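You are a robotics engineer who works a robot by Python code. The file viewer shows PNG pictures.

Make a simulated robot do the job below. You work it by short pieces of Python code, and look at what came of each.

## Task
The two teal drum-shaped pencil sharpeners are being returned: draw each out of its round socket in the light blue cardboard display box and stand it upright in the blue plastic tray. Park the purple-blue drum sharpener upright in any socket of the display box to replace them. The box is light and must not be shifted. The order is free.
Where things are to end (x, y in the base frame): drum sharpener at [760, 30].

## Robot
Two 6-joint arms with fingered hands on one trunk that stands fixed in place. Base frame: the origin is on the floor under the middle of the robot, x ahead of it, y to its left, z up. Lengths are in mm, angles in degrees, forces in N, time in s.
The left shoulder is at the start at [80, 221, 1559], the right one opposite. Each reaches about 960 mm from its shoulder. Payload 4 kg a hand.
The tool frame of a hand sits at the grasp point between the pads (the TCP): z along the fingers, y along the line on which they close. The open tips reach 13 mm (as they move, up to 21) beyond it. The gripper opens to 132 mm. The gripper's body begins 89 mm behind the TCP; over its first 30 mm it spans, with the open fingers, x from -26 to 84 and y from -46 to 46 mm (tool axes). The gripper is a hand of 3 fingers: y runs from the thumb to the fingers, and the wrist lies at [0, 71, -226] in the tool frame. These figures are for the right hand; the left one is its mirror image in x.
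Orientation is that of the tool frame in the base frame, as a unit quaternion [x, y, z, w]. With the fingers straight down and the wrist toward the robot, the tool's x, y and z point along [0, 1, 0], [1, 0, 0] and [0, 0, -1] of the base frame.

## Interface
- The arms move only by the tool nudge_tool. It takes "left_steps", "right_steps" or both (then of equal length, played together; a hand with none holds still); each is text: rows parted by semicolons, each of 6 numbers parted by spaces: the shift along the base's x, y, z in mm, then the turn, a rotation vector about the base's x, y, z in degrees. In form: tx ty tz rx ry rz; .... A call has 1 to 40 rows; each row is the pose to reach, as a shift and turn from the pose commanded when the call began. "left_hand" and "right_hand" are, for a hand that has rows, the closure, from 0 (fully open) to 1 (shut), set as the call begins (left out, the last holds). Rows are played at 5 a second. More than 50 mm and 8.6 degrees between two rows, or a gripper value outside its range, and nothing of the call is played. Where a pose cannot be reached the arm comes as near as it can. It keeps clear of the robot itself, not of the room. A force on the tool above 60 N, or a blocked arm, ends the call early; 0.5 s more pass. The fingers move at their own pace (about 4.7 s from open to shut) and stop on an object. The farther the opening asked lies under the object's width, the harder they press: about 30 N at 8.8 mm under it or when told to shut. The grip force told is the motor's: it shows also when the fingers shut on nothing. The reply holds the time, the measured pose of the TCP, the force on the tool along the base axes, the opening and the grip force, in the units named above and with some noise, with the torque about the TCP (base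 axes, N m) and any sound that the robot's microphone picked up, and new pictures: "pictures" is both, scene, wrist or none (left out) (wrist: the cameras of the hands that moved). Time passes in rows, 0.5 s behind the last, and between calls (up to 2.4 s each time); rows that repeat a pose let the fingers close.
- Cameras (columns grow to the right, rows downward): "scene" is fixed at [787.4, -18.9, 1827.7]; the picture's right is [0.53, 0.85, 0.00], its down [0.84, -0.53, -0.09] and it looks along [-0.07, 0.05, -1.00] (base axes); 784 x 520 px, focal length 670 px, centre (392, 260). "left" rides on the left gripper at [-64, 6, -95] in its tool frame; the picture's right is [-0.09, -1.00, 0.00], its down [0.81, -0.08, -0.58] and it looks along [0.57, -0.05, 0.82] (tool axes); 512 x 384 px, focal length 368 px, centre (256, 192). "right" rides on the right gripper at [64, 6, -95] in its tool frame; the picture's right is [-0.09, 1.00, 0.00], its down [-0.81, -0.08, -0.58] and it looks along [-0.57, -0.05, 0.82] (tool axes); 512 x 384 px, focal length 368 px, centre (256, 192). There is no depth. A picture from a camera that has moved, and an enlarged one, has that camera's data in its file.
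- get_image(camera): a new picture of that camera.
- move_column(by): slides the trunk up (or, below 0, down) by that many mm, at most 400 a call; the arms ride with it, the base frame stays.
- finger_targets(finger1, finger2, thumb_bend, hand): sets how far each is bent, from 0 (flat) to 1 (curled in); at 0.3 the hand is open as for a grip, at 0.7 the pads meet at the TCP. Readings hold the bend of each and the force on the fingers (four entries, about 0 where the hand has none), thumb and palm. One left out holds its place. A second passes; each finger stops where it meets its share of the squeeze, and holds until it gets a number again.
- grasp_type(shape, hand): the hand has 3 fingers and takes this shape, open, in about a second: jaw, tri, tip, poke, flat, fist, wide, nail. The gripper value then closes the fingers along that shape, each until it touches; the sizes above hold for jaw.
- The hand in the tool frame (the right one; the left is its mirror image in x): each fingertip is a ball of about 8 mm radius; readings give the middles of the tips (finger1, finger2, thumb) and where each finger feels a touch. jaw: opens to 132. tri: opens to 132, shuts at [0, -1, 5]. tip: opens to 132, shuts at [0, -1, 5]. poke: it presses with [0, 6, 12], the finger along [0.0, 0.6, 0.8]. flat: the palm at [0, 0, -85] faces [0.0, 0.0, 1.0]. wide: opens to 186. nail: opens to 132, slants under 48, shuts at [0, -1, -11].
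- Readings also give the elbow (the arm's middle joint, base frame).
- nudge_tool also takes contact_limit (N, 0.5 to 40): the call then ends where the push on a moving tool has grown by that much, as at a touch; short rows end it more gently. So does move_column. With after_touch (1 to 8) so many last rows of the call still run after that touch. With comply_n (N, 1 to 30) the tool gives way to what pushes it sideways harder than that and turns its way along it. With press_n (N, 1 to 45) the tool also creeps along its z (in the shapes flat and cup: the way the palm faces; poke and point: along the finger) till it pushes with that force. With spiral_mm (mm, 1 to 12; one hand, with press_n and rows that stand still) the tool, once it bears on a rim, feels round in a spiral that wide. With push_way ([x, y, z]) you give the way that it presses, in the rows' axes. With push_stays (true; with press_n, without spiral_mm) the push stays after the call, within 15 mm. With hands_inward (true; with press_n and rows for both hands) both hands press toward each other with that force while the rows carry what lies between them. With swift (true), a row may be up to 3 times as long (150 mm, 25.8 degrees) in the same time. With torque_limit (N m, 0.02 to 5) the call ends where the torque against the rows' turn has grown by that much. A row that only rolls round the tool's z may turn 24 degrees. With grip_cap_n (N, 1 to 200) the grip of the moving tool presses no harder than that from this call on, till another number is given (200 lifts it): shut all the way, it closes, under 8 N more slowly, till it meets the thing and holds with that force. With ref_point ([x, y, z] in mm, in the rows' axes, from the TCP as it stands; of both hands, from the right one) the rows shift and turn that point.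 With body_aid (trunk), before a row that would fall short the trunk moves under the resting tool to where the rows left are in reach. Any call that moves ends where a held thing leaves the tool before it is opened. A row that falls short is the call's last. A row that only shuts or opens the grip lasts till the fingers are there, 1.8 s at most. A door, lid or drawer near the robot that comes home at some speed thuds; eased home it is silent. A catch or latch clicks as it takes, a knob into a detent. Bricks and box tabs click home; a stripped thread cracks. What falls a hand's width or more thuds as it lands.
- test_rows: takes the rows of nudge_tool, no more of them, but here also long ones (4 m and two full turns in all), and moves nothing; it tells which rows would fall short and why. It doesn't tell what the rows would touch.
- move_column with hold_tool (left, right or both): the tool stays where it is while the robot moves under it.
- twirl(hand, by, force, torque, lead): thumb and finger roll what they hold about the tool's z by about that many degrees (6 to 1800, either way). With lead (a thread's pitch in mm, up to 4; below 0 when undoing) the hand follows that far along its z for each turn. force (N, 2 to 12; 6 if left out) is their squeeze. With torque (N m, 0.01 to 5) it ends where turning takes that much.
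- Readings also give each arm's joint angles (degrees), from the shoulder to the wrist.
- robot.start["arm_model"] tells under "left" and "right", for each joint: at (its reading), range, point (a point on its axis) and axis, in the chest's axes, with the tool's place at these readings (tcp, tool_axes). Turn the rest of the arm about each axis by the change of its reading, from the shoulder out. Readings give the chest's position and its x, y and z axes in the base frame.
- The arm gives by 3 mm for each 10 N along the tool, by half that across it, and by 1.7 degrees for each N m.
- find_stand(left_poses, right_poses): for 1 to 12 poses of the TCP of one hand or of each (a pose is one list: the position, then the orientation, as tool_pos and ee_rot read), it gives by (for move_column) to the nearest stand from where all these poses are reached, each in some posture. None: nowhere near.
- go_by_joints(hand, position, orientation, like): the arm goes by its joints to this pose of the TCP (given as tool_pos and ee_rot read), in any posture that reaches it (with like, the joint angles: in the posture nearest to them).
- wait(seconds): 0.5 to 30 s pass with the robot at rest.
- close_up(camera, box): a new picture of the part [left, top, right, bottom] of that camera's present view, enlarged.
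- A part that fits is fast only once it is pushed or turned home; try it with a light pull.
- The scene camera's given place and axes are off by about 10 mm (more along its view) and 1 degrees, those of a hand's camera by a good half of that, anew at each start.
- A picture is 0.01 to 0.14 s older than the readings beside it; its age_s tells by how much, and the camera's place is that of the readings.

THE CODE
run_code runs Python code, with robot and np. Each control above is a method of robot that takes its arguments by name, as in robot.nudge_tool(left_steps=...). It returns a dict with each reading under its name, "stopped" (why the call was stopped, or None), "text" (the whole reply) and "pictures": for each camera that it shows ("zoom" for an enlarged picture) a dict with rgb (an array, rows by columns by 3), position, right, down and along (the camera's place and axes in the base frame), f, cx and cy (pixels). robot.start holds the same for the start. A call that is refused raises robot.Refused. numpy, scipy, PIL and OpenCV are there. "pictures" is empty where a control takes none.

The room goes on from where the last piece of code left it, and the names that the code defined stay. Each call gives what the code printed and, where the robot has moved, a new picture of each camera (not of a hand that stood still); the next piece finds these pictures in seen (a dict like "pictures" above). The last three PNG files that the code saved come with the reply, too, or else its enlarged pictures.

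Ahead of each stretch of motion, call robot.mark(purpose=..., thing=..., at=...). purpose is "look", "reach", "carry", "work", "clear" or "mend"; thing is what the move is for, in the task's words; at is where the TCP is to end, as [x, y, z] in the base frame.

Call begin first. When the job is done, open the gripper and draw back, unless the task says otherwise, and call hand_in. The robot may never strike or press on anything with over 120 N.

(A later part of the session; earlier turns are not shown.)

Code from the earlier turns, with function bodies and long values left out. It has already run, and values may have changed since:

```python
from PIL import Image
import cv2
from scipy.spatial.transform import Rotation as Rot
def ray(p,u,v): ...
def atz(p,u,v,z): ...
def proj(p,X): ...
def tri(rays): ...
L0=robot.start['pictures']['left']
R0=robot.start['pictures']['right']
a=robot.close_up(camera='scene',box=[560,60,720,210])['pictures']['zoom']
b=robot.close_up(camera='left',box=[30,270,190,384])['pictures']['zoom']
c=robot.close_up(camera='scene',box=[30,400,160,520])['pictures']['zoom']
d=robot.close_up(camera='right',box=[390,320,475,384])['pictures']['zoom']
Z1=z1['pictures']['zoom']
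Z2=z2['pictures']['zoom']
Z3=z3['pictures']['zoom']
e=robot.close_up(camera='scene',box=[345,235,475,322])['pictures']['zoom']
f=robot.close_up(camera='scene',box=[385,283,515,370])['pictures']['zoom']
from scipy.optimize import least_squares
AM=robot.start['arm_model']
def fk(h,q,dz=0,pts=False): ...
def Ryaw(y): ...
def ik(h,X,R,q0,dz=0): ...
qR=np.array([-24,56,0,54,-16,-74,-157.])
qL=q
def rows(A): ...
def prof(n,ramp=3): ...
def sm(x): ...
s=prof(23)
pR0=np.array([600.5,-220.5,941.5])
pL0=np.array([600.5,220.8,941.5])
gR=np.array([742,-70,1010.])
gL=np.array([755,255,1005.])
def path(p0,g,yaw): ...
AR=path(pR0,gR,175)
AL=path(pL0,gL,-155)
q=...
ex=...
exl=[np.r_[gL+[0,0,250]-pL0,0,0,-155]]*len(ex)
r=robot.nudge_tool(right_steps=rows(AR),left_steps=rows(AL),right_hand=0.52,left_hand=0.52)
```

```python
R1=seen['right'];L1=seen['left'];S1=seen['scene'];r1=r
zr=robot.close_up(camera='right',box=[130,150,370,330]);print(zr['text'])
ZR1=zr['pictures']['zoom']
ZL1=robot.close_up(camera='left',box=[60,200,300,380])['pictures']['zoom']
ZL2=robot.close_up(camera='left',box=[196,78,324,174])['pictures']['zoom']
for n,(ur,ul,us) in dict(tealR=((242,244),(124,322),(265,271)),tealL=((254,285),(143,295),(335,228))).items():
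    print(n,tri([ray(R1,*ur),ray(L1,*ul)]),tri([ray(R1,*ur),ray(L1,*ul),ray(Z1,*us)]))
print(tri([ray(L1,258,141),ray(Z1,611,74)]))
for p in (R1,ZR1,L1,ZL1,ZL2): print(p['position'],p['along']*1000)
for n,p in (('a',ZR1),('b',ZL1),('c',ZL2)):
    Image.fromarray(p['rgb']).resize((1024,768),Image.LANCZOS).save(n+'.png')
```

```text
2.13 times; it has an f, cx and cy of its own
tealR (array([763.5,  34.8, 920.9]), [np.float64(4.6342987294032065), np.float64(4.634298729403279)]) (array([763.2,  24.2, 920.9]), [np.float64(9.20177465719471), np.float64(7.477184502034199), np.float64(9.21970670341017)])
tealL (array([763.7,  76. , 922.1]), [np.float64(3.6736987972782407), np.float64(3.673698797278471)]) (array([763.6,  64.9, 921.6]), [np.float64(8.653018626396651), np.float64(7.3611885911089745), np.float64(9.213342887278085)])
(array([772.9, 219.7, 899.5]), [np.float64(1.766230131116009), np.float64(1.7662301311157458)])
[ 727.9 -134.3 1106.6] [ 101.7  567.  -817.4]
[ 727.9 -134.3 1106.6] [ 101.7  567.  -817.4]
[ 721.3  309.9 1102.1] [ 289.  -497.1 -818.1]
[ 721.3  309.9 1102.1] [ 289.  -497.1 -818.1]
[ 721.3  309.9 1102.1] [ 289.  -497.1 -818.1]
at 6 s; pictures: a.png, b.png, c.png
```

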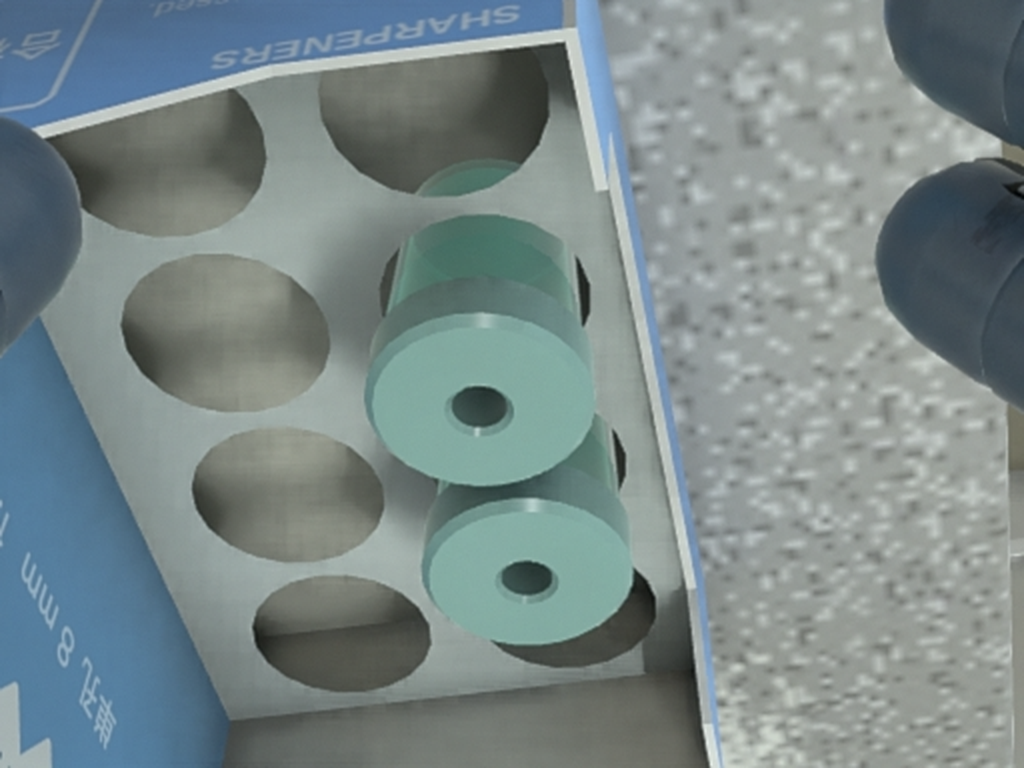

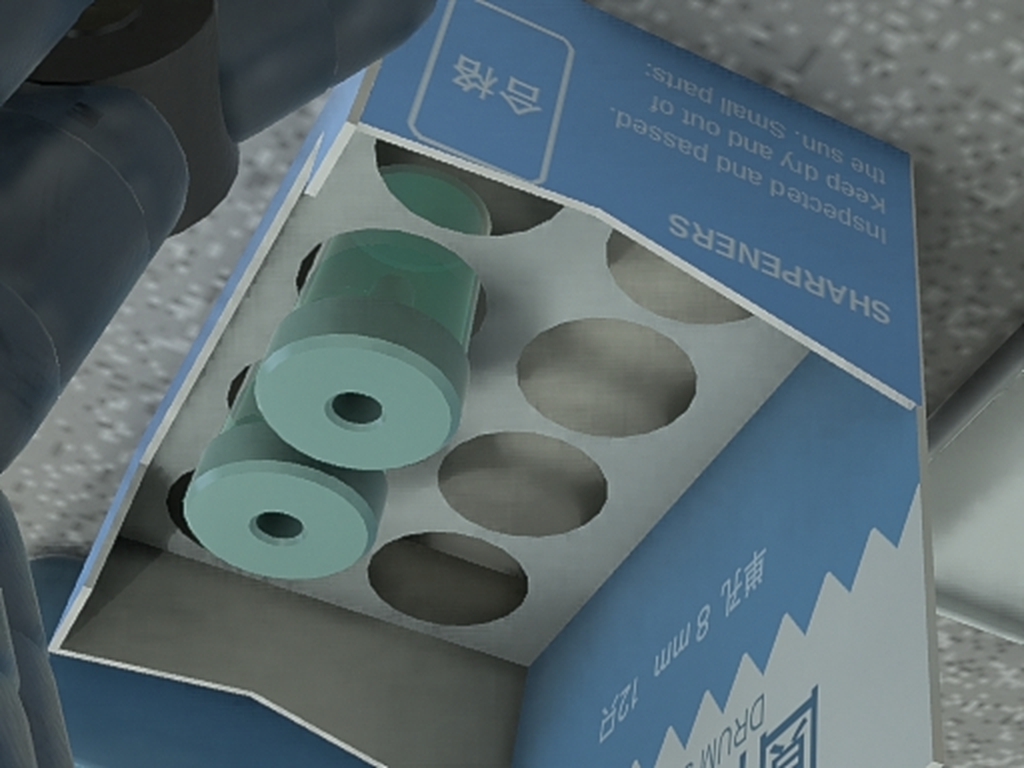

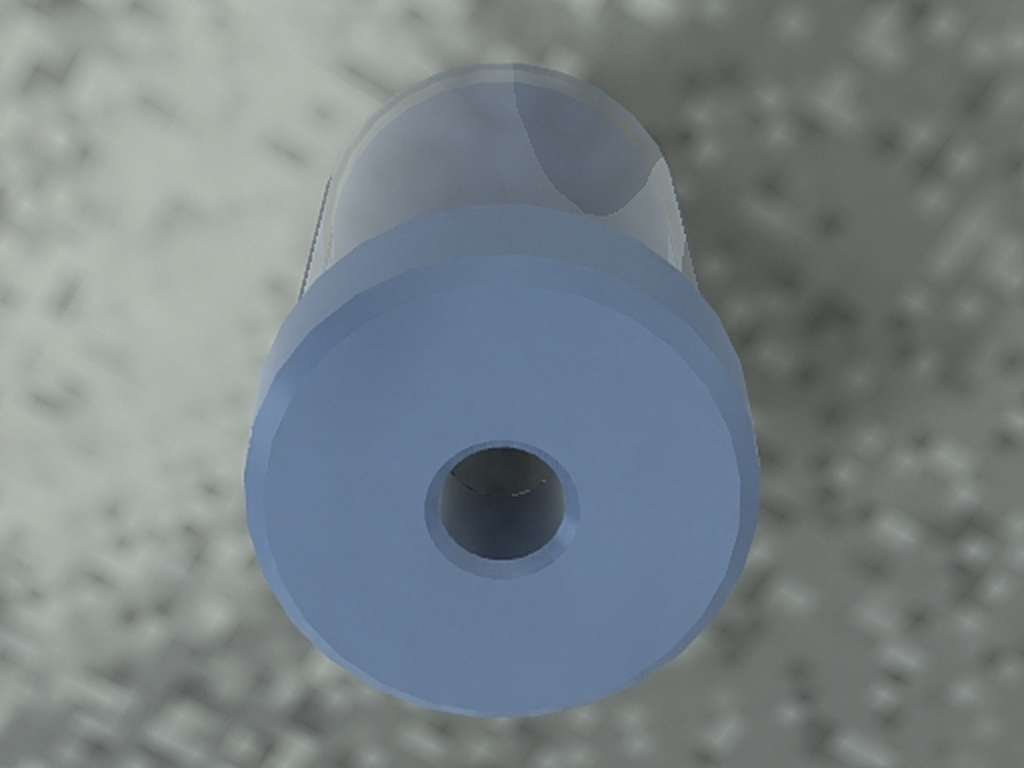

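```python
def toolT(r,h): return np.array(r[h+'_tool_pos']),Rot.from_quat(r[h+'_ee_rot']).as_matrix()
def camR(p):
    M=np.array([p['right'],p['down'],p['along']]).T
    u,_,vt=np.linalg.svd(M);return u@vt
for h,rr,p in (('right',robot.start,R0),('right',r1,R1),('left',robot.start,L0),('left',r1,L1)):
    t,R=toolT(rr,h)
    print(h,R.T@(p['position']-t),(R.T@camR(p)).T.ravel()*1000)
def sph(p,C,rad):
    d=C-p['position'];D=np.linalg.norm(d);d=d/D
    a=np.cross(d,[1,0,0.1]);a/=np.linalg.norm(a);b=np.cross(d,a)
    th=np.linspace(0,2*np.pi,40);k=rad/np.sqrt(1-(rad/D)**2)
    return proj(p,C+k*(np.outer(np.cos(th),a)+np.outer(np.sin(th),b)))
def overlay(p,curves,name,k=2):
    im=cv2.resize(p['rgb'],None,fx=k,fy=k,interpolation=cv2.INTER_CUBIC)
    for c_ in curves:
        cv2.polylines(im,[((np.array(c_)*k-.5)*16).astype(np.int32)],False,(255,40,40),1,cv2.LINE_AA,4)
    if name: Image.fromarray(im).save(name)
    return im
for h,rr,p,n in (('right',r1,R1,'a.png'),('left',r1,L1,'b.png'),('right',robot.start,R0,'c.png')):
    t,R=toolT(rr,h)
    overlay(p,[sph(p,t+R@np.array(x),8) for x in rr[h+'_fingertips']],n)
print(robot.get_image(camera='right').keys())
```

```text
right [ 63.4   5.2 -95.8] [ -93.7  995.6   -2.5 -814.3  -78.1 -575.1 -572.8  -51.9  818.1]
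right [ 63.2   5.2 -93.6] [ -92.7  995.7    1.6 -813.7  -74.8 -576.4 -573.8  -54.7  817.2]
left [-64.2   5.9 -95.4] [ -93.3 -995.6    0.2  815.4  -76.5 -573.9  571.4  -53.4  818.9]
left [-63.2   5.7 -94.7] [ -93.5 -995.6    1.3  815.   -77.3 -574.3  571.9  -52.6  818.7]
dict_keys(['stopped', 'text', 'taken', 'pictures'])
at 6 s; pictures: a.png, b.png, c.png
```

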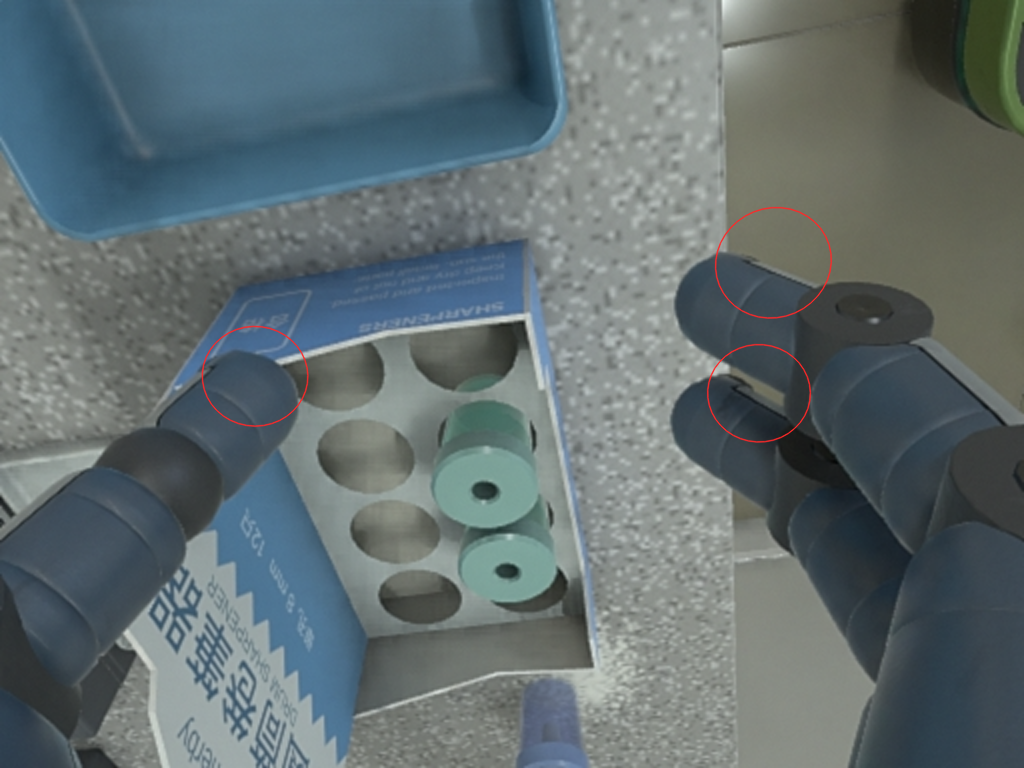

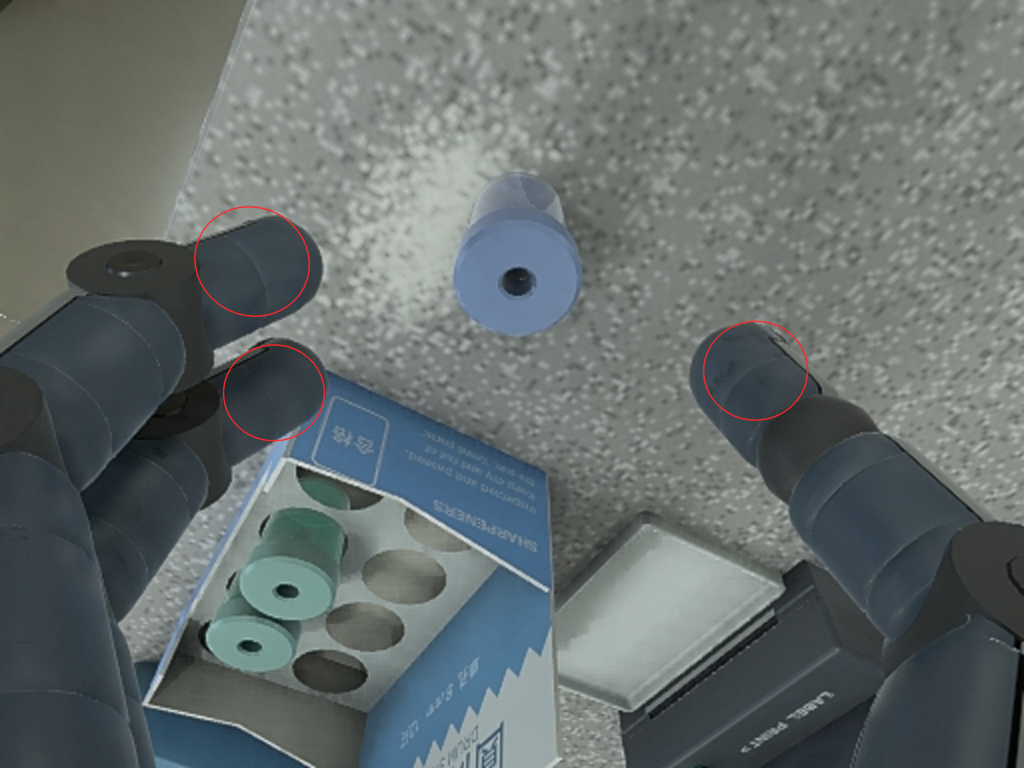

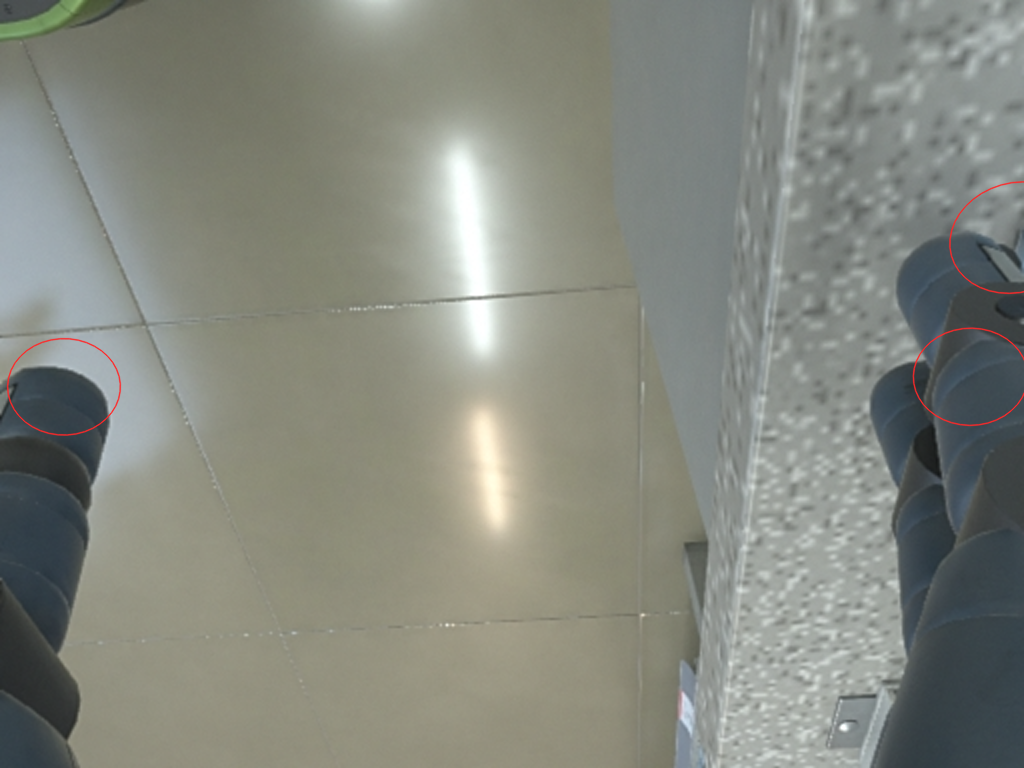

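```python
from scipy.ndimage import map_coordinates, gaussian_filter, gaussian_filter1d
def edges(p,c,rad,a0,a1,w=5,n=24):
    im=gaussian_filter(p['rgb'].astype(float),(.5,.5,0));out=[]
    for a_ in np.radians(np.linspace(a0,a1,n)):
        rs=np.arange(rad-w,rad+w,.1)
        u=c[0]+rs*np.cos(a_);v=c[1]+rs*np.sin(a_)
        g=map_coordinates(im[...,0],[v-.5,u-.5],order=3,mode='nearest')
        dg=np.gradient(np.log(g+10));i=np.argmax(dg)
        if 2<i<len(rs)-3: out.append([u[i],v[i]])
    return np.array(out)
tipobs=[]
spec=[('right',r1,R1,[((727,305),51,125,275),((718,423),46,135,275),((248,399),49,-130,25)]),
('left',r1,L1,[((268,268),54,-105,55),((280,385),47,-105,40),((742,372),51,155,305)]),
('right',robot.start,R0,[((955,285),55,170,285),((920,405),47,175,265),((55,415),50,-125,0)]),
('left',robot.start,L0,[((45,245),55,-110,10),((80,365),47,-90,10),((935,390),52,175,300)])]
ims=[]
for h,rr,p,sp in spec:
    cs=[]
    for i,(c_,rad,a0,a1) in enumerate(sp):
        E=edges(p,np.array(c_)/2,rad/2,a0,a1);cs.append(E)
        tipobs.append((h,np.array(rr[h+'_fingertips'][i]),E,i))
    ims.append(overlay(p,cs,None,2))
Image.fromarray(np.vstack([np.hstack(ims[:2]),np.hstack(ims[2:])])).save('a.png')
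# ortho matches on the counter
def ortho(p,z,x0,x1,y0,y1,res=.5):
    xs=np.arange(x0,x1,res);ys=np.arange(y0,y1,res)
    G=np.stack(np.meshgrid(xs,ys,indexing='ij')+(np.full((len(xs),len(ys)),z),),-1) if isinstance(np.meshgrid(xs,ys),tuple) else np.stack(np.meshgrid(xs,ys,indexing='ij')+[np.full((len(xs),len(ys)),z)],-1)
    uv=(proj(p,G)-.5).astype(np.float32)
    return cv2.remap(p['rgb'],uv[...,0],uv[...,1],cv2.INTER_CUBIC),G
SA=robot.close_up(camera='scene',box=[400,130,640,290])['pictures']['zoom']
o=[ortho(p,868,650,950,-350,450,1)[0] for p in (R1,L1,Z1)]
Image.fromarray(np.vstack(o)).save('b.png')
```

```text
at 6 s; pictures: b.png
```

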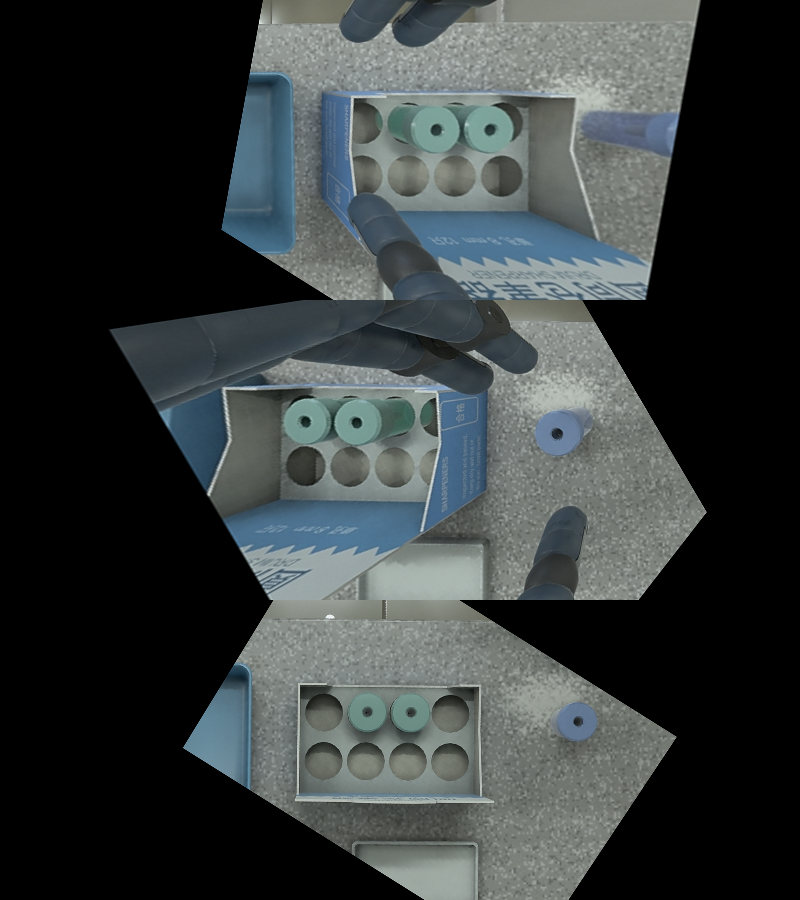

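View /workdir/runs/start0/a.png

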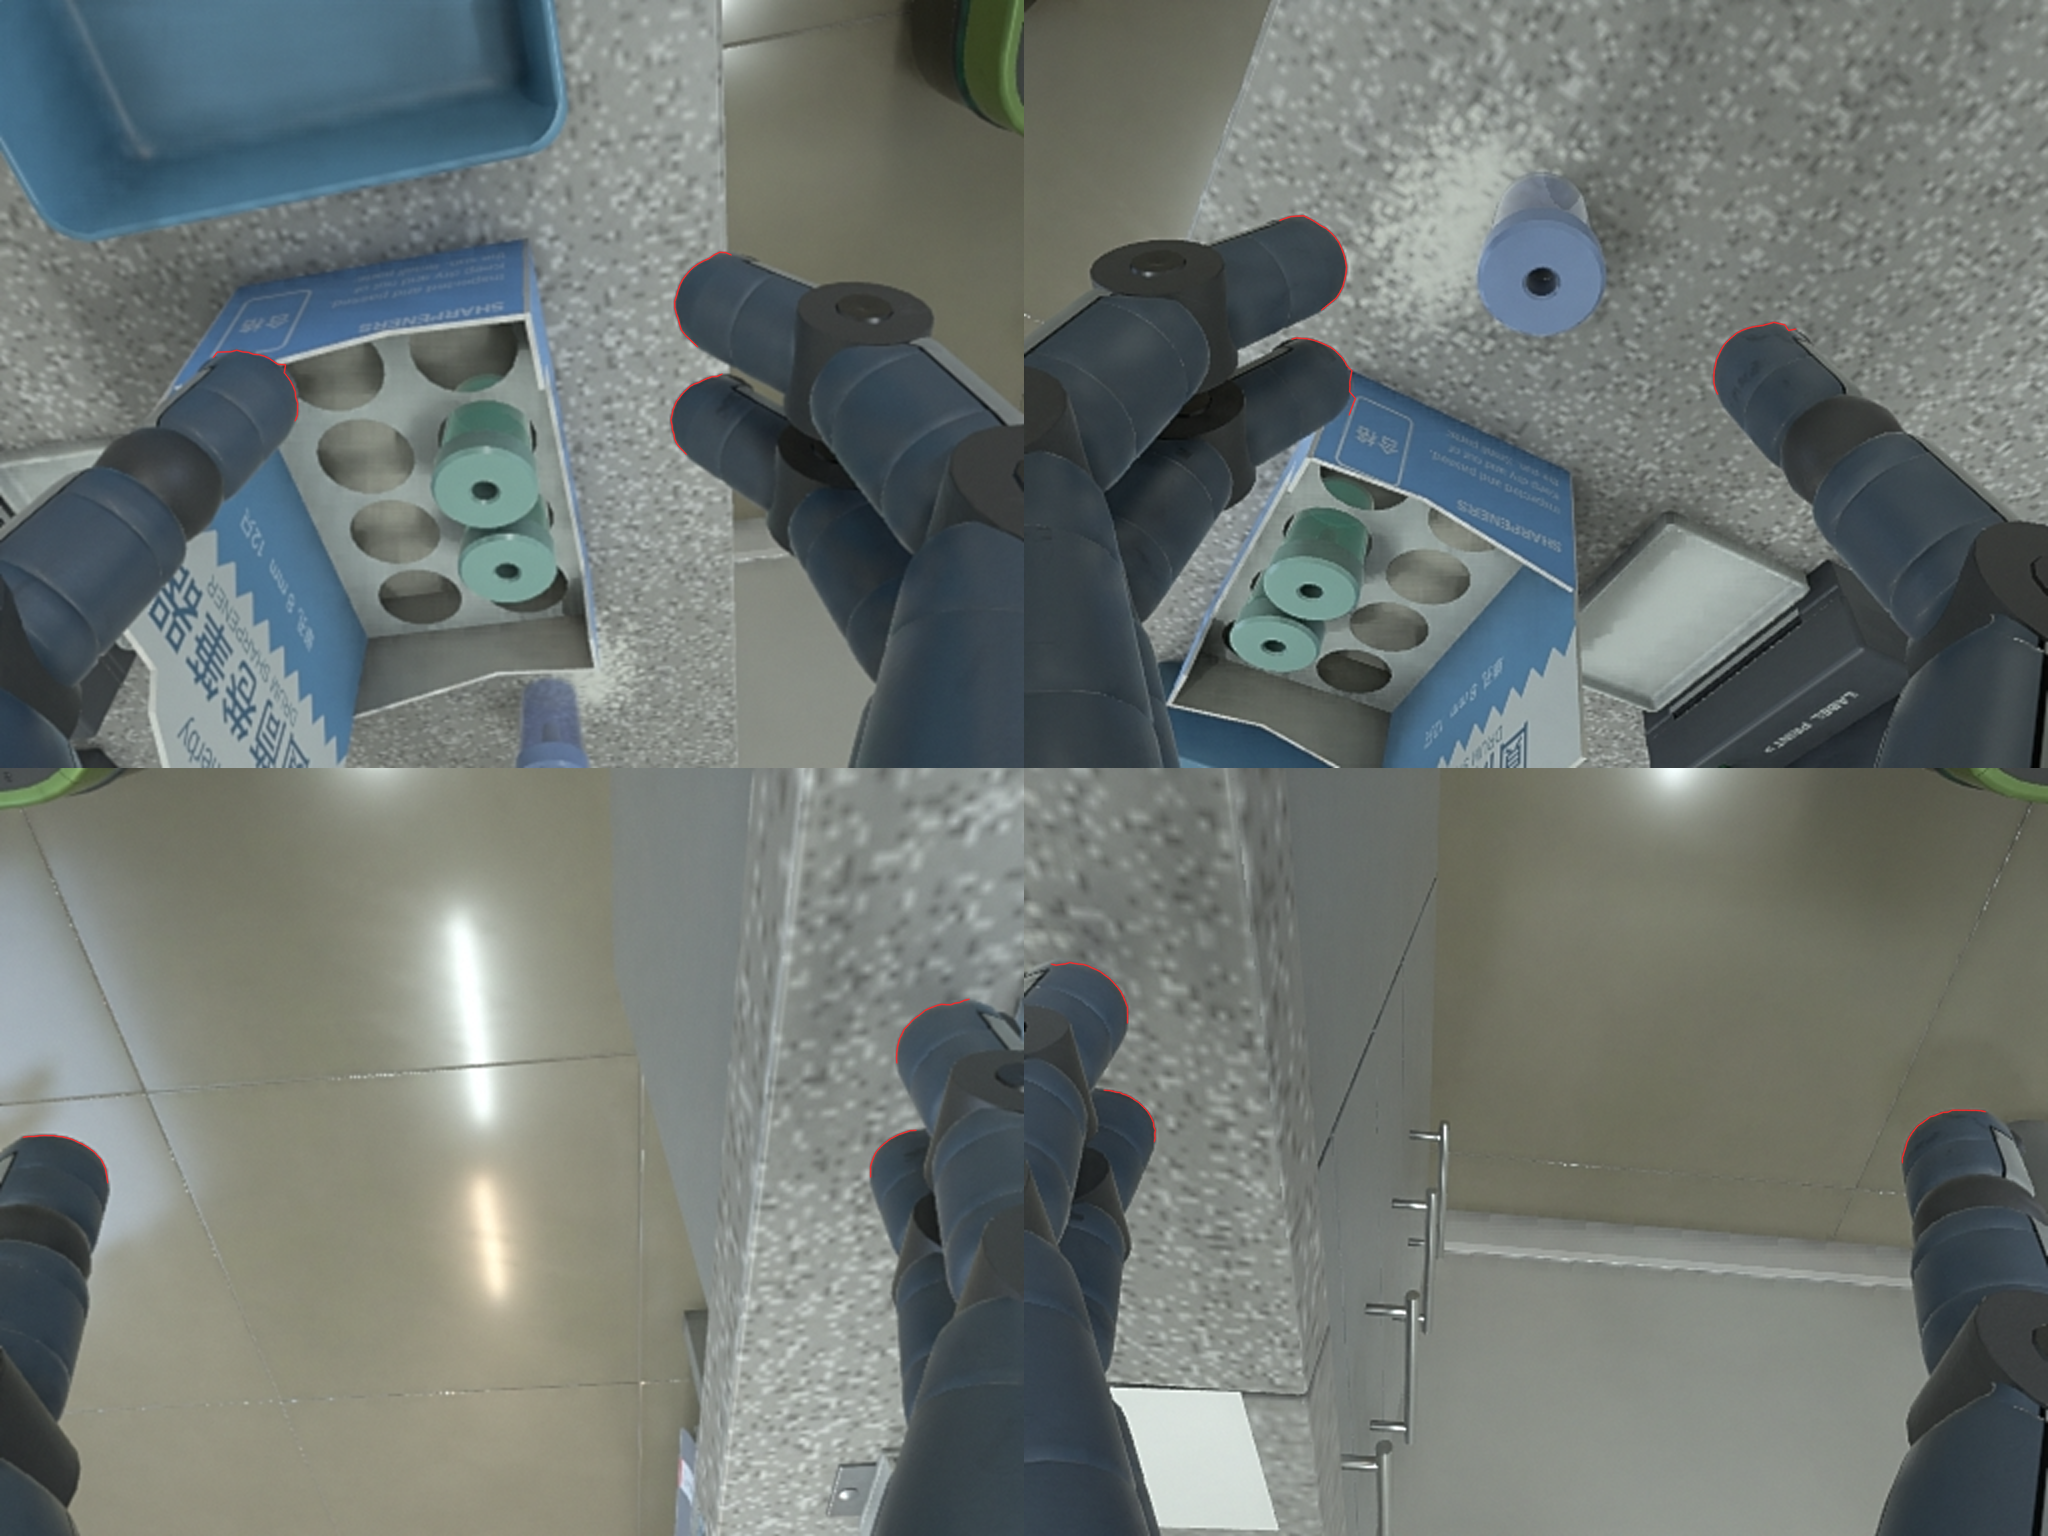

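```python
SZ=[]
for bx in ([40,350,220,470],[180,260,360,380],[280,190,460,310],[420,120,600,240],[470,170,650,290],[300,320,480,440],[520,230,700,350]):
    SZ.append(robot.close_up(camera='scene',box=bx)['pictures']['zoom'])
BOX=(660,960,-480,400)
def bp(im):
    g=im.astype(np.float32).mean(2);return gaussian_filter(g,1.2)-gaussian_filter(g,6)
def match(p,q,z=868,step=22,hw=18,sr=60,thr=.62):
    A,G=ortho(p,z,*BOX);B,_=ortho(q,z,*BOX)
    va=A.sum(2)>60;vb=B.sum(2)>60
    sat=A.max(2).astype(int)-A.min(2)
    a_=bp(A);b_=bp(B);M=[]
    for i in range(hw+16,A.shape[0]-hw,step):
        for j in range(hw,A.shape[1]-hw,step):
            sl=(slice(i-hw,i+hw+1),slice(j-hw,j+hw+1))
            if not va[sl].all() or not vb[i,j] or sat[sl].max()>28: continue
            T=a_[sl]
            if T.std()<2 or np.abs(T).max()>6*T.std(): continue
            i0=max(0,i-hw-sr);j0=max(0,j-hw-sr)
            W=b_[i0:i+hw+sr+1,j0:j+hw+sr+1]
            C=cv2.matchTemplate(W,T,cv2.TM_CCOEFF_NORMED);_,m,_,(jj,ii)=cv2.minMaxLoc(C)
            if m<thr or not(0<ii<C.shape[0]-1 and 0<jj<C.shape[1]-1): continue
            di=.5*(C[ii-1,jj]-C[ii+1,jj])/(C[ii-1,jj]-2*m+C[ii+1,jj]);dj=.5*(C[ii,jj-1]-C[ii,jj+1])/(C[ii,jj-1]-2*m+C[ii,jj+1])
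            M.append([*G[i,j,:2],BOX[0]+.5*(i0+ii+hw+di),BOX[2]+.5*(j0+jj+hw+dj),m])
    M=np.array(M)
    if len(M)<8: return []
    H,inl=cv2.estimateAffine2D(M[:,:2].copy(),M[:,2:4].copy(),ransacReprojThreshold=1.2)
    if H is None or np.abs(H[:,:2]-np.eye(2)).max()>.1 or inl.sum()<8: return []
    M=M[inl.ravel()>0]
    return [(proj(p,[m[0],m[1],z]),proj(q,[m[2],m[3],z])) for m in M]
PM=[]
def addmatches(h,p,tag=''):
    for k,q in enumerate(SZ):
        m=match(p,q)
        if m:
            PM.append((h,p,np.array([x[0] for x in m]),'scene',q,np.array([x[1] for x in m])));print(tag,k,len(m))
for h,p,tag in (('right',R0,'R0'),('right',R1,'R1'),('left',L0,'L0'),('left',L1,'L1')): addmatches(h,p,tag)
Image.fromarray(np.zeros((8,8,3),np.uint8)).save('n.png')
```

```text
R0 0 58
R0 1 16
R1 2 57
R1 3 70
R1 4 29
R1 5 34
R1 6 10
L0 3 13
L1 3 72
L1 4 153
L1 6 98
at 6 s; pictures: n.png
```

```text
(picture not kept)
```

```python
def _n(v): v=np.array(v,float);return v/np.linalg.norm(v)
rt=_n([-.0933,.9956,0]);al=_n([-.572,-.0536,.8185]);dn=np.cross(al,rt)
MNT={'right':(np.array([63.8,5.9,-95.]),np.array([rt,dn,al]).T)}
rt=_n([-.0933,-.9956,0]);al=_n([.572,-.0536,.8185]);dn=np.cross(al,rt)
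MNT['left']=(np.array([-63.8,5.9,-95.]),np.array([rt,dn,al]).T)
CI={'scene':0,'right':6,'left':12}
X_=np.zeros(22);X_[18]=868;X_[19]=8
def cor(h,p,x=None):
    x=X_ if x is None else x
    e=x[CI[h]:CI[h]+6];R=camR(p);R2=R@Rot.from_rotvec(np.radians(e[3:])).as_matrix()
    q=dict(p);q.update(position=p['position']+R@e[:3],right=R2[:,0],down=R2[:,1],along=R2[:,2]);return q
def rays(p,UV):
    UV=np.atleast_2d(UV)
    d=p['along']+np.outer((UV[:,0]-p['cx'])/p['f'],p['right'])+np.outer((UV[:,1]-p['cy'])/p['f'],p['down'])
    return d/np.linalg.norm(d,axis=1)[:,None]
def onz(p,UV,z):
    d=rays(p,UV);return p['position']+d*((z-p['position'][2])/d[:,2])[:,None]
def toolcam(h,p=None):
    t,R=MNT[h];q=dict(position=t,right=R[:,0],down=R[:,1],along=R[:,2],f=368.4,cx=256.,cy=192.)
    if p is not None: q.update(f=p['f'],cx=p['cx'],cy=p['cy'],rgb=p['rgb'])
    return q
H2=lambda u,v:(u/2,v/2)
PTS={'tealR':[('right',ZR1,H2(479,411)),('left',ZL1,H2(277,527.5)),('scene',e,(355,323))],
'tealL':[('right',ZR1,H2(527,582)),('left',ZL1,H2(355,412.5)),('scene',e,(509,228))],
's6':[('right',ZR1,H2(226,337)),('left',ZL1,H2(523,486)),('scene',f,(219,214.5))],
's7':[('right',ZR1,H2(288,497.5)),('left',ZL1,H2(607,380)),('scene',f,(369,122))],
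'cornerR':[('right',ZR1,H2(577,30)),('left',ZL1,H2(50,652)),('scene',e,(44,376))],
'purple':[('left',ZL2,H2(502,510)),('scene',Z3,(396,270))],
'pap1':[('scene',a,(220,205)),('left',b,(251,153))],
'pap2':[('scene',a,(408,76)),('left',b,(311,374))],
'screw':[('scene',c,(397,183)),('right',d,(208,261))]}
def resid(x,parts=False):
    r1_=[];r2=[];r3=[]
    for h,p,U,h2,q,V in PM:
        r1_.append(((onz(cor(h,p,x),U,x[18])-onz(cor(h2,q,x),V,x[18]))[:,:2]/.5).ravel())
    for h,C,E,i in tipobs:
        p=cor(h,toolcam(h),x);dd=rays(p,E)
        C2=C+[0,np.sign(C[1])*x[20],x[21]]
        r2.append((np.linalg.norm(np.cross(C2-p['position'],dd),axis=1)-x[19])/1.2)
    for n,ob in PTS.items():
        rs=[ray(cor(h,p,x),*uv) for h,p,uv in ob];X,_=tri(rs)
        r3+= [np.cross(X-o,d_)/.4 for o,d_ in rs]
    pr=np.r_[x[:3]/12,x[3:6]/1,x[6:9]/5,x[9:12]/.6,x[12:15]/5,x[15:18]/.6,(x[19]-8)/1,x[20]/1.5,x[21]/1.5]
    P=[np.concatenate(r1_),np.concatenate(r2),np.concatenate(r3),pr]
    return P if parts else np.concatenate(P)
def solve():
    global X_
    s=least_squares(resid,X_,loss='soft_l1');X_=s.x
    with np.printoptions(precision=2):
        print(X_);print('sd',np.sqrt(np.diag(np.linalg.inv(s.jac.T@s.jac))));print([round(float(np.std(p)),2) for p in resid(X_,True)])
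        for n,ob in PTS.items():
            X,er=tri([ray(cor(h,p),*uv) for h,p,uv in ob]);print(n,X,np.array(er))
solve()
```

```text
[  2.14   0.34   0.76   0.49   0.58  -0.54   5.64  -3.51  -4.77   0.56
  -0.47  -0.08  -0.51  -0.1   -7.98  -0.3    0.33  -0.67 870.31   8.11
   0.42   0.45]
sd [1.24 1.9  1.57 0.11 0.07 0.02 0.18 0.9  1.28 0.02 0.03 0.02 0.25 0.91
 1.28 0.06 0.06 0.03 1.56 0.24 0.25 1.52]
[0.26, 0.62, 0.22, 0.67]
tealR [762.8   29.13 923.23] [0.29 0.39 0.11]
tealL [762.88  70.03 923.36] [0.13 0.16 0.1 ]
s6 [809.79  29.1  895.48] [0.1  0.12 0.04]
s7 [809.89  70.03 895.41] [0.09 0.13 0.11]
cornerR [736.21 -36.69 923.69] [0.18 0.04 0.17]
purple [769.9  229.59 920.25] [0.16 0.16]
pap1 [692.89 396.57 869.86] [0.04 0.04]
pap2 [687.96 495.61 870.58] [0.13 0.13]
screw [ 718.18 -443.65  873.09] [0.14 0.14]
at 6 s; pictures: none, as the robot has not moved
```

```python
def circ(c,rad,z,n=60):
    th=np.linspace(0,2*np.pi,n);return np.c_[c[0]+rad*np.cos(th),c[1]+rad*np.sin(th),np.full(n,z)]
def T(*ob): return tri([ray(cor(h,p),*uv) for h,p,uv in ob])
print('front low R',T(('right',ZR1,H2(611,133)),('scene',e,(172,303))))
print('front high R',T(('right',ZR1,H2(608,188)),('scene',e,(146,312))))
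print('front low L',T(('left',ZL1,H2(321,127)),('scene',e,(574,57))))
print('side kink',T(('right',ZR1,H2(272,72)),('left',ZL1,H2(252,693))))
print('header L',T(('left',L1,H2(561,761)),('scene',f,(765,76))))
print('tray rim',T(('right',R1,H2(556,143)),('scene',Z2,(464,45))),T(('right',R1,H2(63,233)),('scene',Z2,(604,279))))
print('tray floor',T(('right',R1,H2(143,152)),('scene',Z2,(574,277))))
cs=cor('scene',Z2)
print(onz(cs,[(463,38),(610,280),(255,500),(118,252)],925))
print('sockets',onz(cor('scene',e),[(201.5,421),(650,145.5),(608,409)],895.4),onz(cor('scene',e),[(122.5,421),(280.5,421)],895.4))
print('cap',onz(cor('scene',e),[(273.5,323),(437,323)],922))
p=cor('left',ZL2);PU=(769.9,229.6)
overlay(p,[proj(p,circ(PU,r_,z)) for r_,z in ((18.3,919),(18.3,909),(15.5,870.3))],'d.png')
p=cor('right',ZR1)
overlay(p,[proj(p,circ(c_,r_,z)) for c_ in ((762.8,29.1),(762.9,70)) for r_,z in ((18.3,922),(18.3,912),(18.4,895.4),(15.5,873.3))],'e.png')
```

```text
front low R (array([735.9,  -3.3, 898.5]), [np.float64(0.05637561284635619), np.float64(0.05637561284612296)])
front high R (array([736.1,  -9.7, 922.8]), [np.float64(0.030796496645640305), np.float64(0.030796496645618066)])
front low L (array([735.6, 106.8, 897.3]), [np.float64(0.5013787394631551), np.float64(0.5013787394632273)])
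side kink (array([779. , -35.8, 920.4]), [np.float64(0.1779731719020615), np.float64(0.177973171902004)])
header L (array([842.6, 135.8, 995.8]), [np.float64(0.21544362633303205), np.float64(0.21544362633322464)])
tray rim (array([721.4, -83.3, 924.1]), [np.float64(0.2745791585373071), np.float64(0.2745791585370041)]) (array([853.7, -83.9, 925.7]), [np.float64(0.055084645565218866), np.float64(0.055084645565105346)])
tray floor (array([845.5, -95.6, 889.1]), [np.float64(3.8891332871766), np.float64(3.889133287176639)])
[[ 718.   -81.9  925. ]
 [ 855.7  -81.7  925. ]
 [ 854.9 -280.2  925. ]
 [ 719.1 -277.1  925. ]]
sockets [[762.8 -11.7 895.4]
 [763.  111.2 895.4]
 [809.9  70.1 895.4]] [[753.1 -27.3 895.4]
 [772.4   3.9 895.4]]
cap [[753.2  13.5 922. ]
 [772.6  45.  922. ]]
at 6 s; pictures: d.png, e.png
```

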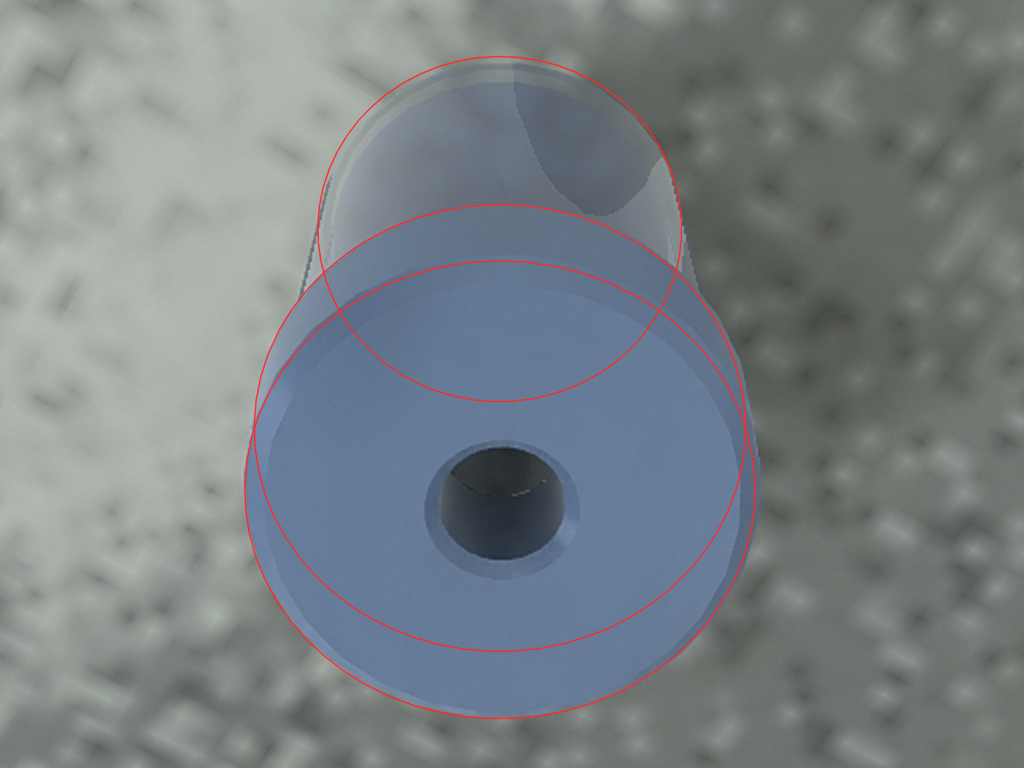

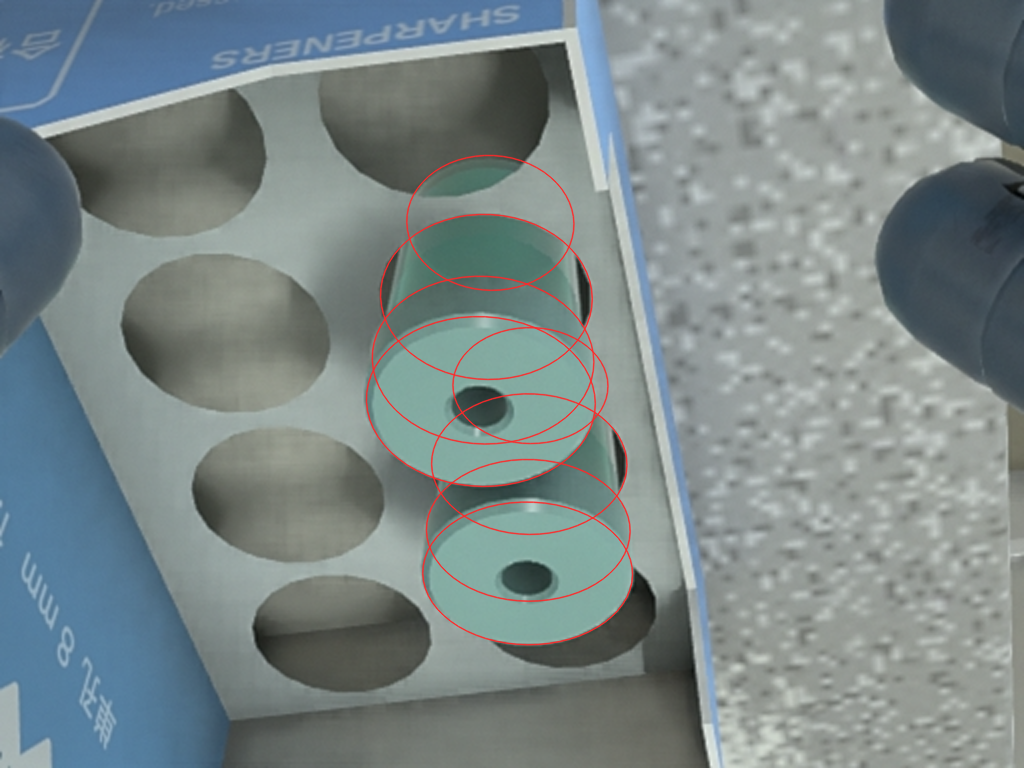

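```python
p=cor('right',toolcam('right'))
for n,uv in dict(tip=(248,399),ip=(160,485),ip_out=(105,455),mid_out=(0,540),mcp=(0,680)).items():
    o,d_=ray(p,uv[0]/2,uv[1]/2);print(n,o+d_*(0-o[0])/d_[0])
for n,uv in dict(f_dip=(864,308),f_pip=(1045,475)).items():
    o,d_=ray(p,uv[0]/2,uv[1]/2);print(n,o+d_*(22-o[0])/d_[0])
p=cor('left',toolcam('left'))
o,d_=ray(p,1035/2,575/2);print('thumb mcp axis',o+d_*(-11-o[0])/d_[0])
p=cor('right',R1)
for uv in ((120,635),(158,680),(150,712)):
    o,d_=ray(p,uv[0]/2,uv[1]/2);print('header top',o+d_*(842-o[0])/d_[0])
robot.mark(purpose='reach',thing='teal drum sharpener in the display box',at=[738,-72,1013])
r=robot.move_column(by=-240,hold_tool='both')
print(r['text'])
```

```text
tip [  0.  -40.9   5.4]
ip [  0.  -47.8 -15.6]
ip_out [  0.  -60.3  -7.4]
mid_out [  0. -67. -25.]
mcp [  0.  -53.3 -47.6]
f_dip [ 22.   49.7 -17.8]
f_pip [ 22.   53.5 -48.4]
thumb mcp axis [-11.  -56.9 -47.6]
header top [842.   -8.3 997.6]
header top [842.   11.3 996.8]
header top [ 842.    13.5 1004.3]
time_s: 10.0
left_tool_pos: [752.0, 255.1, 1008.3]
left_ee_rot: [0.844, -0.536, 0.0, 0.001]
left_force: [1.1, 0.0, 0.3]
left_ft_torque: [-0.03, -0.03, 0.03]
left_grip_width: 62.8
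left_finger_force: 0.0
left_shape: jaw
left_bend: [0.51, 0.51, 0.51]
left_finger forces: [0.1, 0.1, 0.0, 0.0, 0.0, 0.1]
left_fingertips: [[-11.8, 39.5, 5.2], [12.1, 38.5, 5.2], [-0.3, -39.6, 4.4]]
left_joint angles: [0.4, 45.8, 0.0, 76.8, -15.7, -85.4, -159.2]
left_elbow: [376.1, 225.2, 1083.2]
right_tool_pos: [739.0, -70.0, 1014.8]
right_ee_rot: [-0.676, 0.737, 0.001, -0.001]
right_force: [-0.7, 0.5, 0.4]
right_ft_torque: [0.02, 0.01, -0.01]
right_grip_width: 63.0
right_finger_force: 0.1
right_shape: jaw
right_bend: [0.51, 0.51, 0.51]
right_finger forces: [0.0, 0.0, 0.1, 0.0, 0.1, 0.0]
right_fingertips: [[11.9, 38.7, 5.2], [-11.4, 38.8, 4.7], [0.0, -42.1, 3.9]]
right_joint angles: [-14.9, 46.4, 0.0, 76.8, -12.8, -84.9, -163.3]
right_elbow: [366.9, -146.8, 1087.6]
trunk travel left (down, up): [-571.0, 269.0]
chest position: [5.8, -0.1, 1319.0]
chest axes: [[1.0, 0.0, -0.004], [0.0, 1.0, -0.0005], [0.004, 0.0005, 1.0]]
at 10 s; pictures: scene
```

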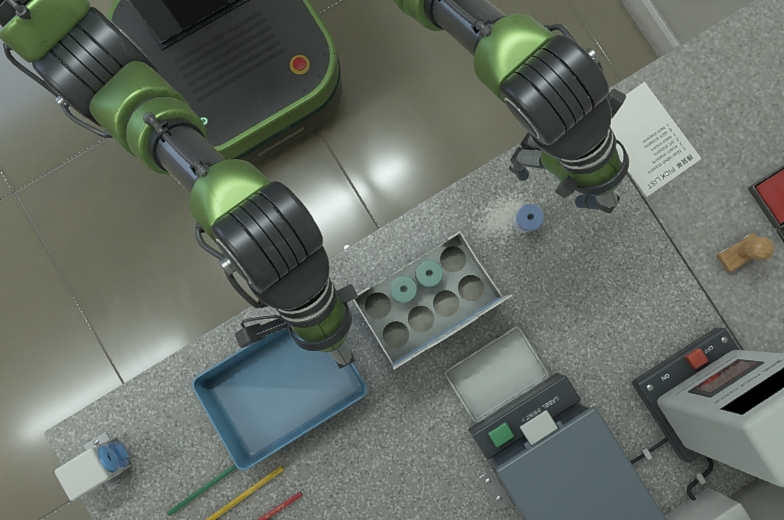

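```python
def tool_from_cam(h,p):
    t,Rm=MNT[h];R=camR(p)@Rm.T;return p['position']-R@t,R
def show(r,h):
    t,R=toolT(r,h)
    print('t',r['time_s'],'stopped',r['stopped'],'pos',t,'z-axis*1000',R[:,2]*1000,'yaw',round(np.degrees(np.arctan2(R[1,1],R[0,1])),1))
    print('F',r[h+'_force'],'w',r[h+'_grip_width'],'gf',r[h+'_finger_force'],r[h+'_finger forces'],r[h+'_fingertips'],r[h+'_joint angles'],r['chest position'])
    if h in r['pictures']: print('by cam',tool_from_cam(h,r['pictures'][h])[0])
def bez(P,n,ramp=2):
    P=np.array(P,float);ts=np.linspace(0,1,400);Q=np.repeat(P[None],400,0)
    while Q.shape[1]>1: Q=Q[:,:-1]*(1-ts)[:,None,None]+Q[:,1:]*ts[:,None,None]
    Q=Q[:,0];L=np.r_[0,np.cumsum(np.linalg.norm(np.diff(Q,axis=0),axis=1))]
    s=prof(n,ramp)*L[-1]
    return np.c_[[np.interp(s,L,Q[:,k]) for k in range(3)]].T
def mk(P,p0,yaw=0):
    n=len(P);return np.c_[P-p0,np.zeros((n,2)),yaw*prof(n,2)]
p0=np.array(r['right_tool_pos']);g=np.array([762,29,958.])
A=mk(bez([p0,[762,29,1008],g],7),p0,5)
print(robot.test_rows(right_steps=rows(A))['text'])
robot.mark(purpose='reach',thing='first teal drum sharpener',at=[763,29,921])
r=robot.nudge_tool(right_steps=rows(A),right_hand=0.585,pictures='wrist');show(r,'right')
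```

```text
every row is in reach
right fingertips at the last pose, as now bent (base frame): [[724.0, 16.0, 951.0], [724.0, 40.0, 951.0], [804.0, 28.0, 952.0]]
t 12.3 stopped None pos [762.4  28.  954.8] z-axis*1000 [    2.8    -0.  -1000. ] yaw 179.8
F [0.0, -0.3, 0.0] w 54.4 gf 0.0 [0.1, 0.0, 0.0, 0.0, 0.0, 0.1] [[11.7, 35.3, 4.7], [-12.4, 34.8, 5.1], [0.8, -37.8, 4.3]] [-22.2, 51.8, 0.0, 55.8, -15.1, -70.1, -157.2] [5.7, 0.3, 1319.0]
by cam [761.7  28.  954.2]
at 12 s; pictures: scene, right
```

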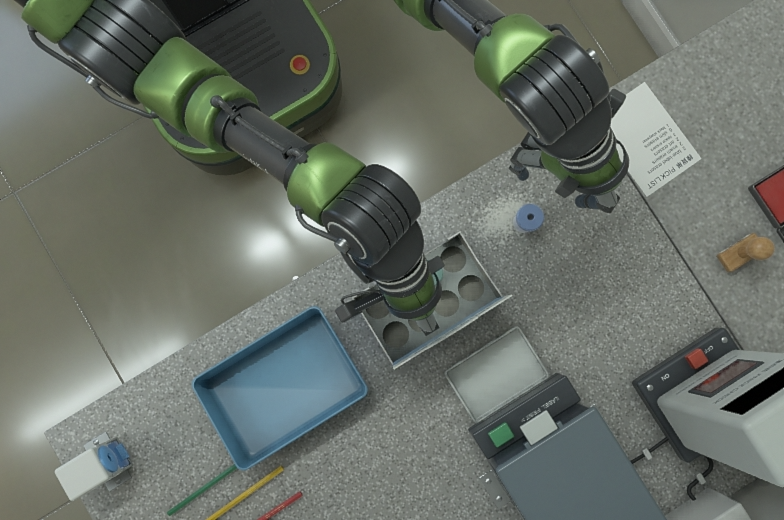

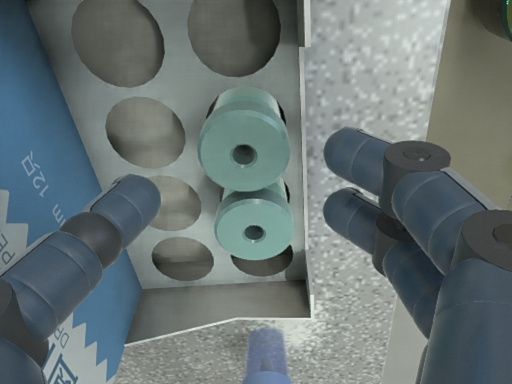

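```python
R2=seen['right'];r2=r
print(tool_from_cam('right',R2)[0])
ZR2=robot.close_up(camera='right',box=[100,70,380,280])['pictures']['zoom']
print(tool_from_cam('right',ZR2)[0])
p=cor('right',ZR2)
overlay(p,[proj(p,circ(c_,r_,z)) for c_ in ((762.8,29.1),(762.9,70)) for r_,z in ((18.5,922),(5.5,923.3))]+[proj(p,circ(c_,18.4,895.4)) for c_ in ((809.8,29.1),(809.9,70))],'f.png')
addmatches('right',R2,'R2')
```

```text
[761.7  28.  954.2]
[761.7  28.  954.2]
R2 2 29
R2 3 64
R2 4 70
R2 6 35
at 12 s; pictures: f.png
```

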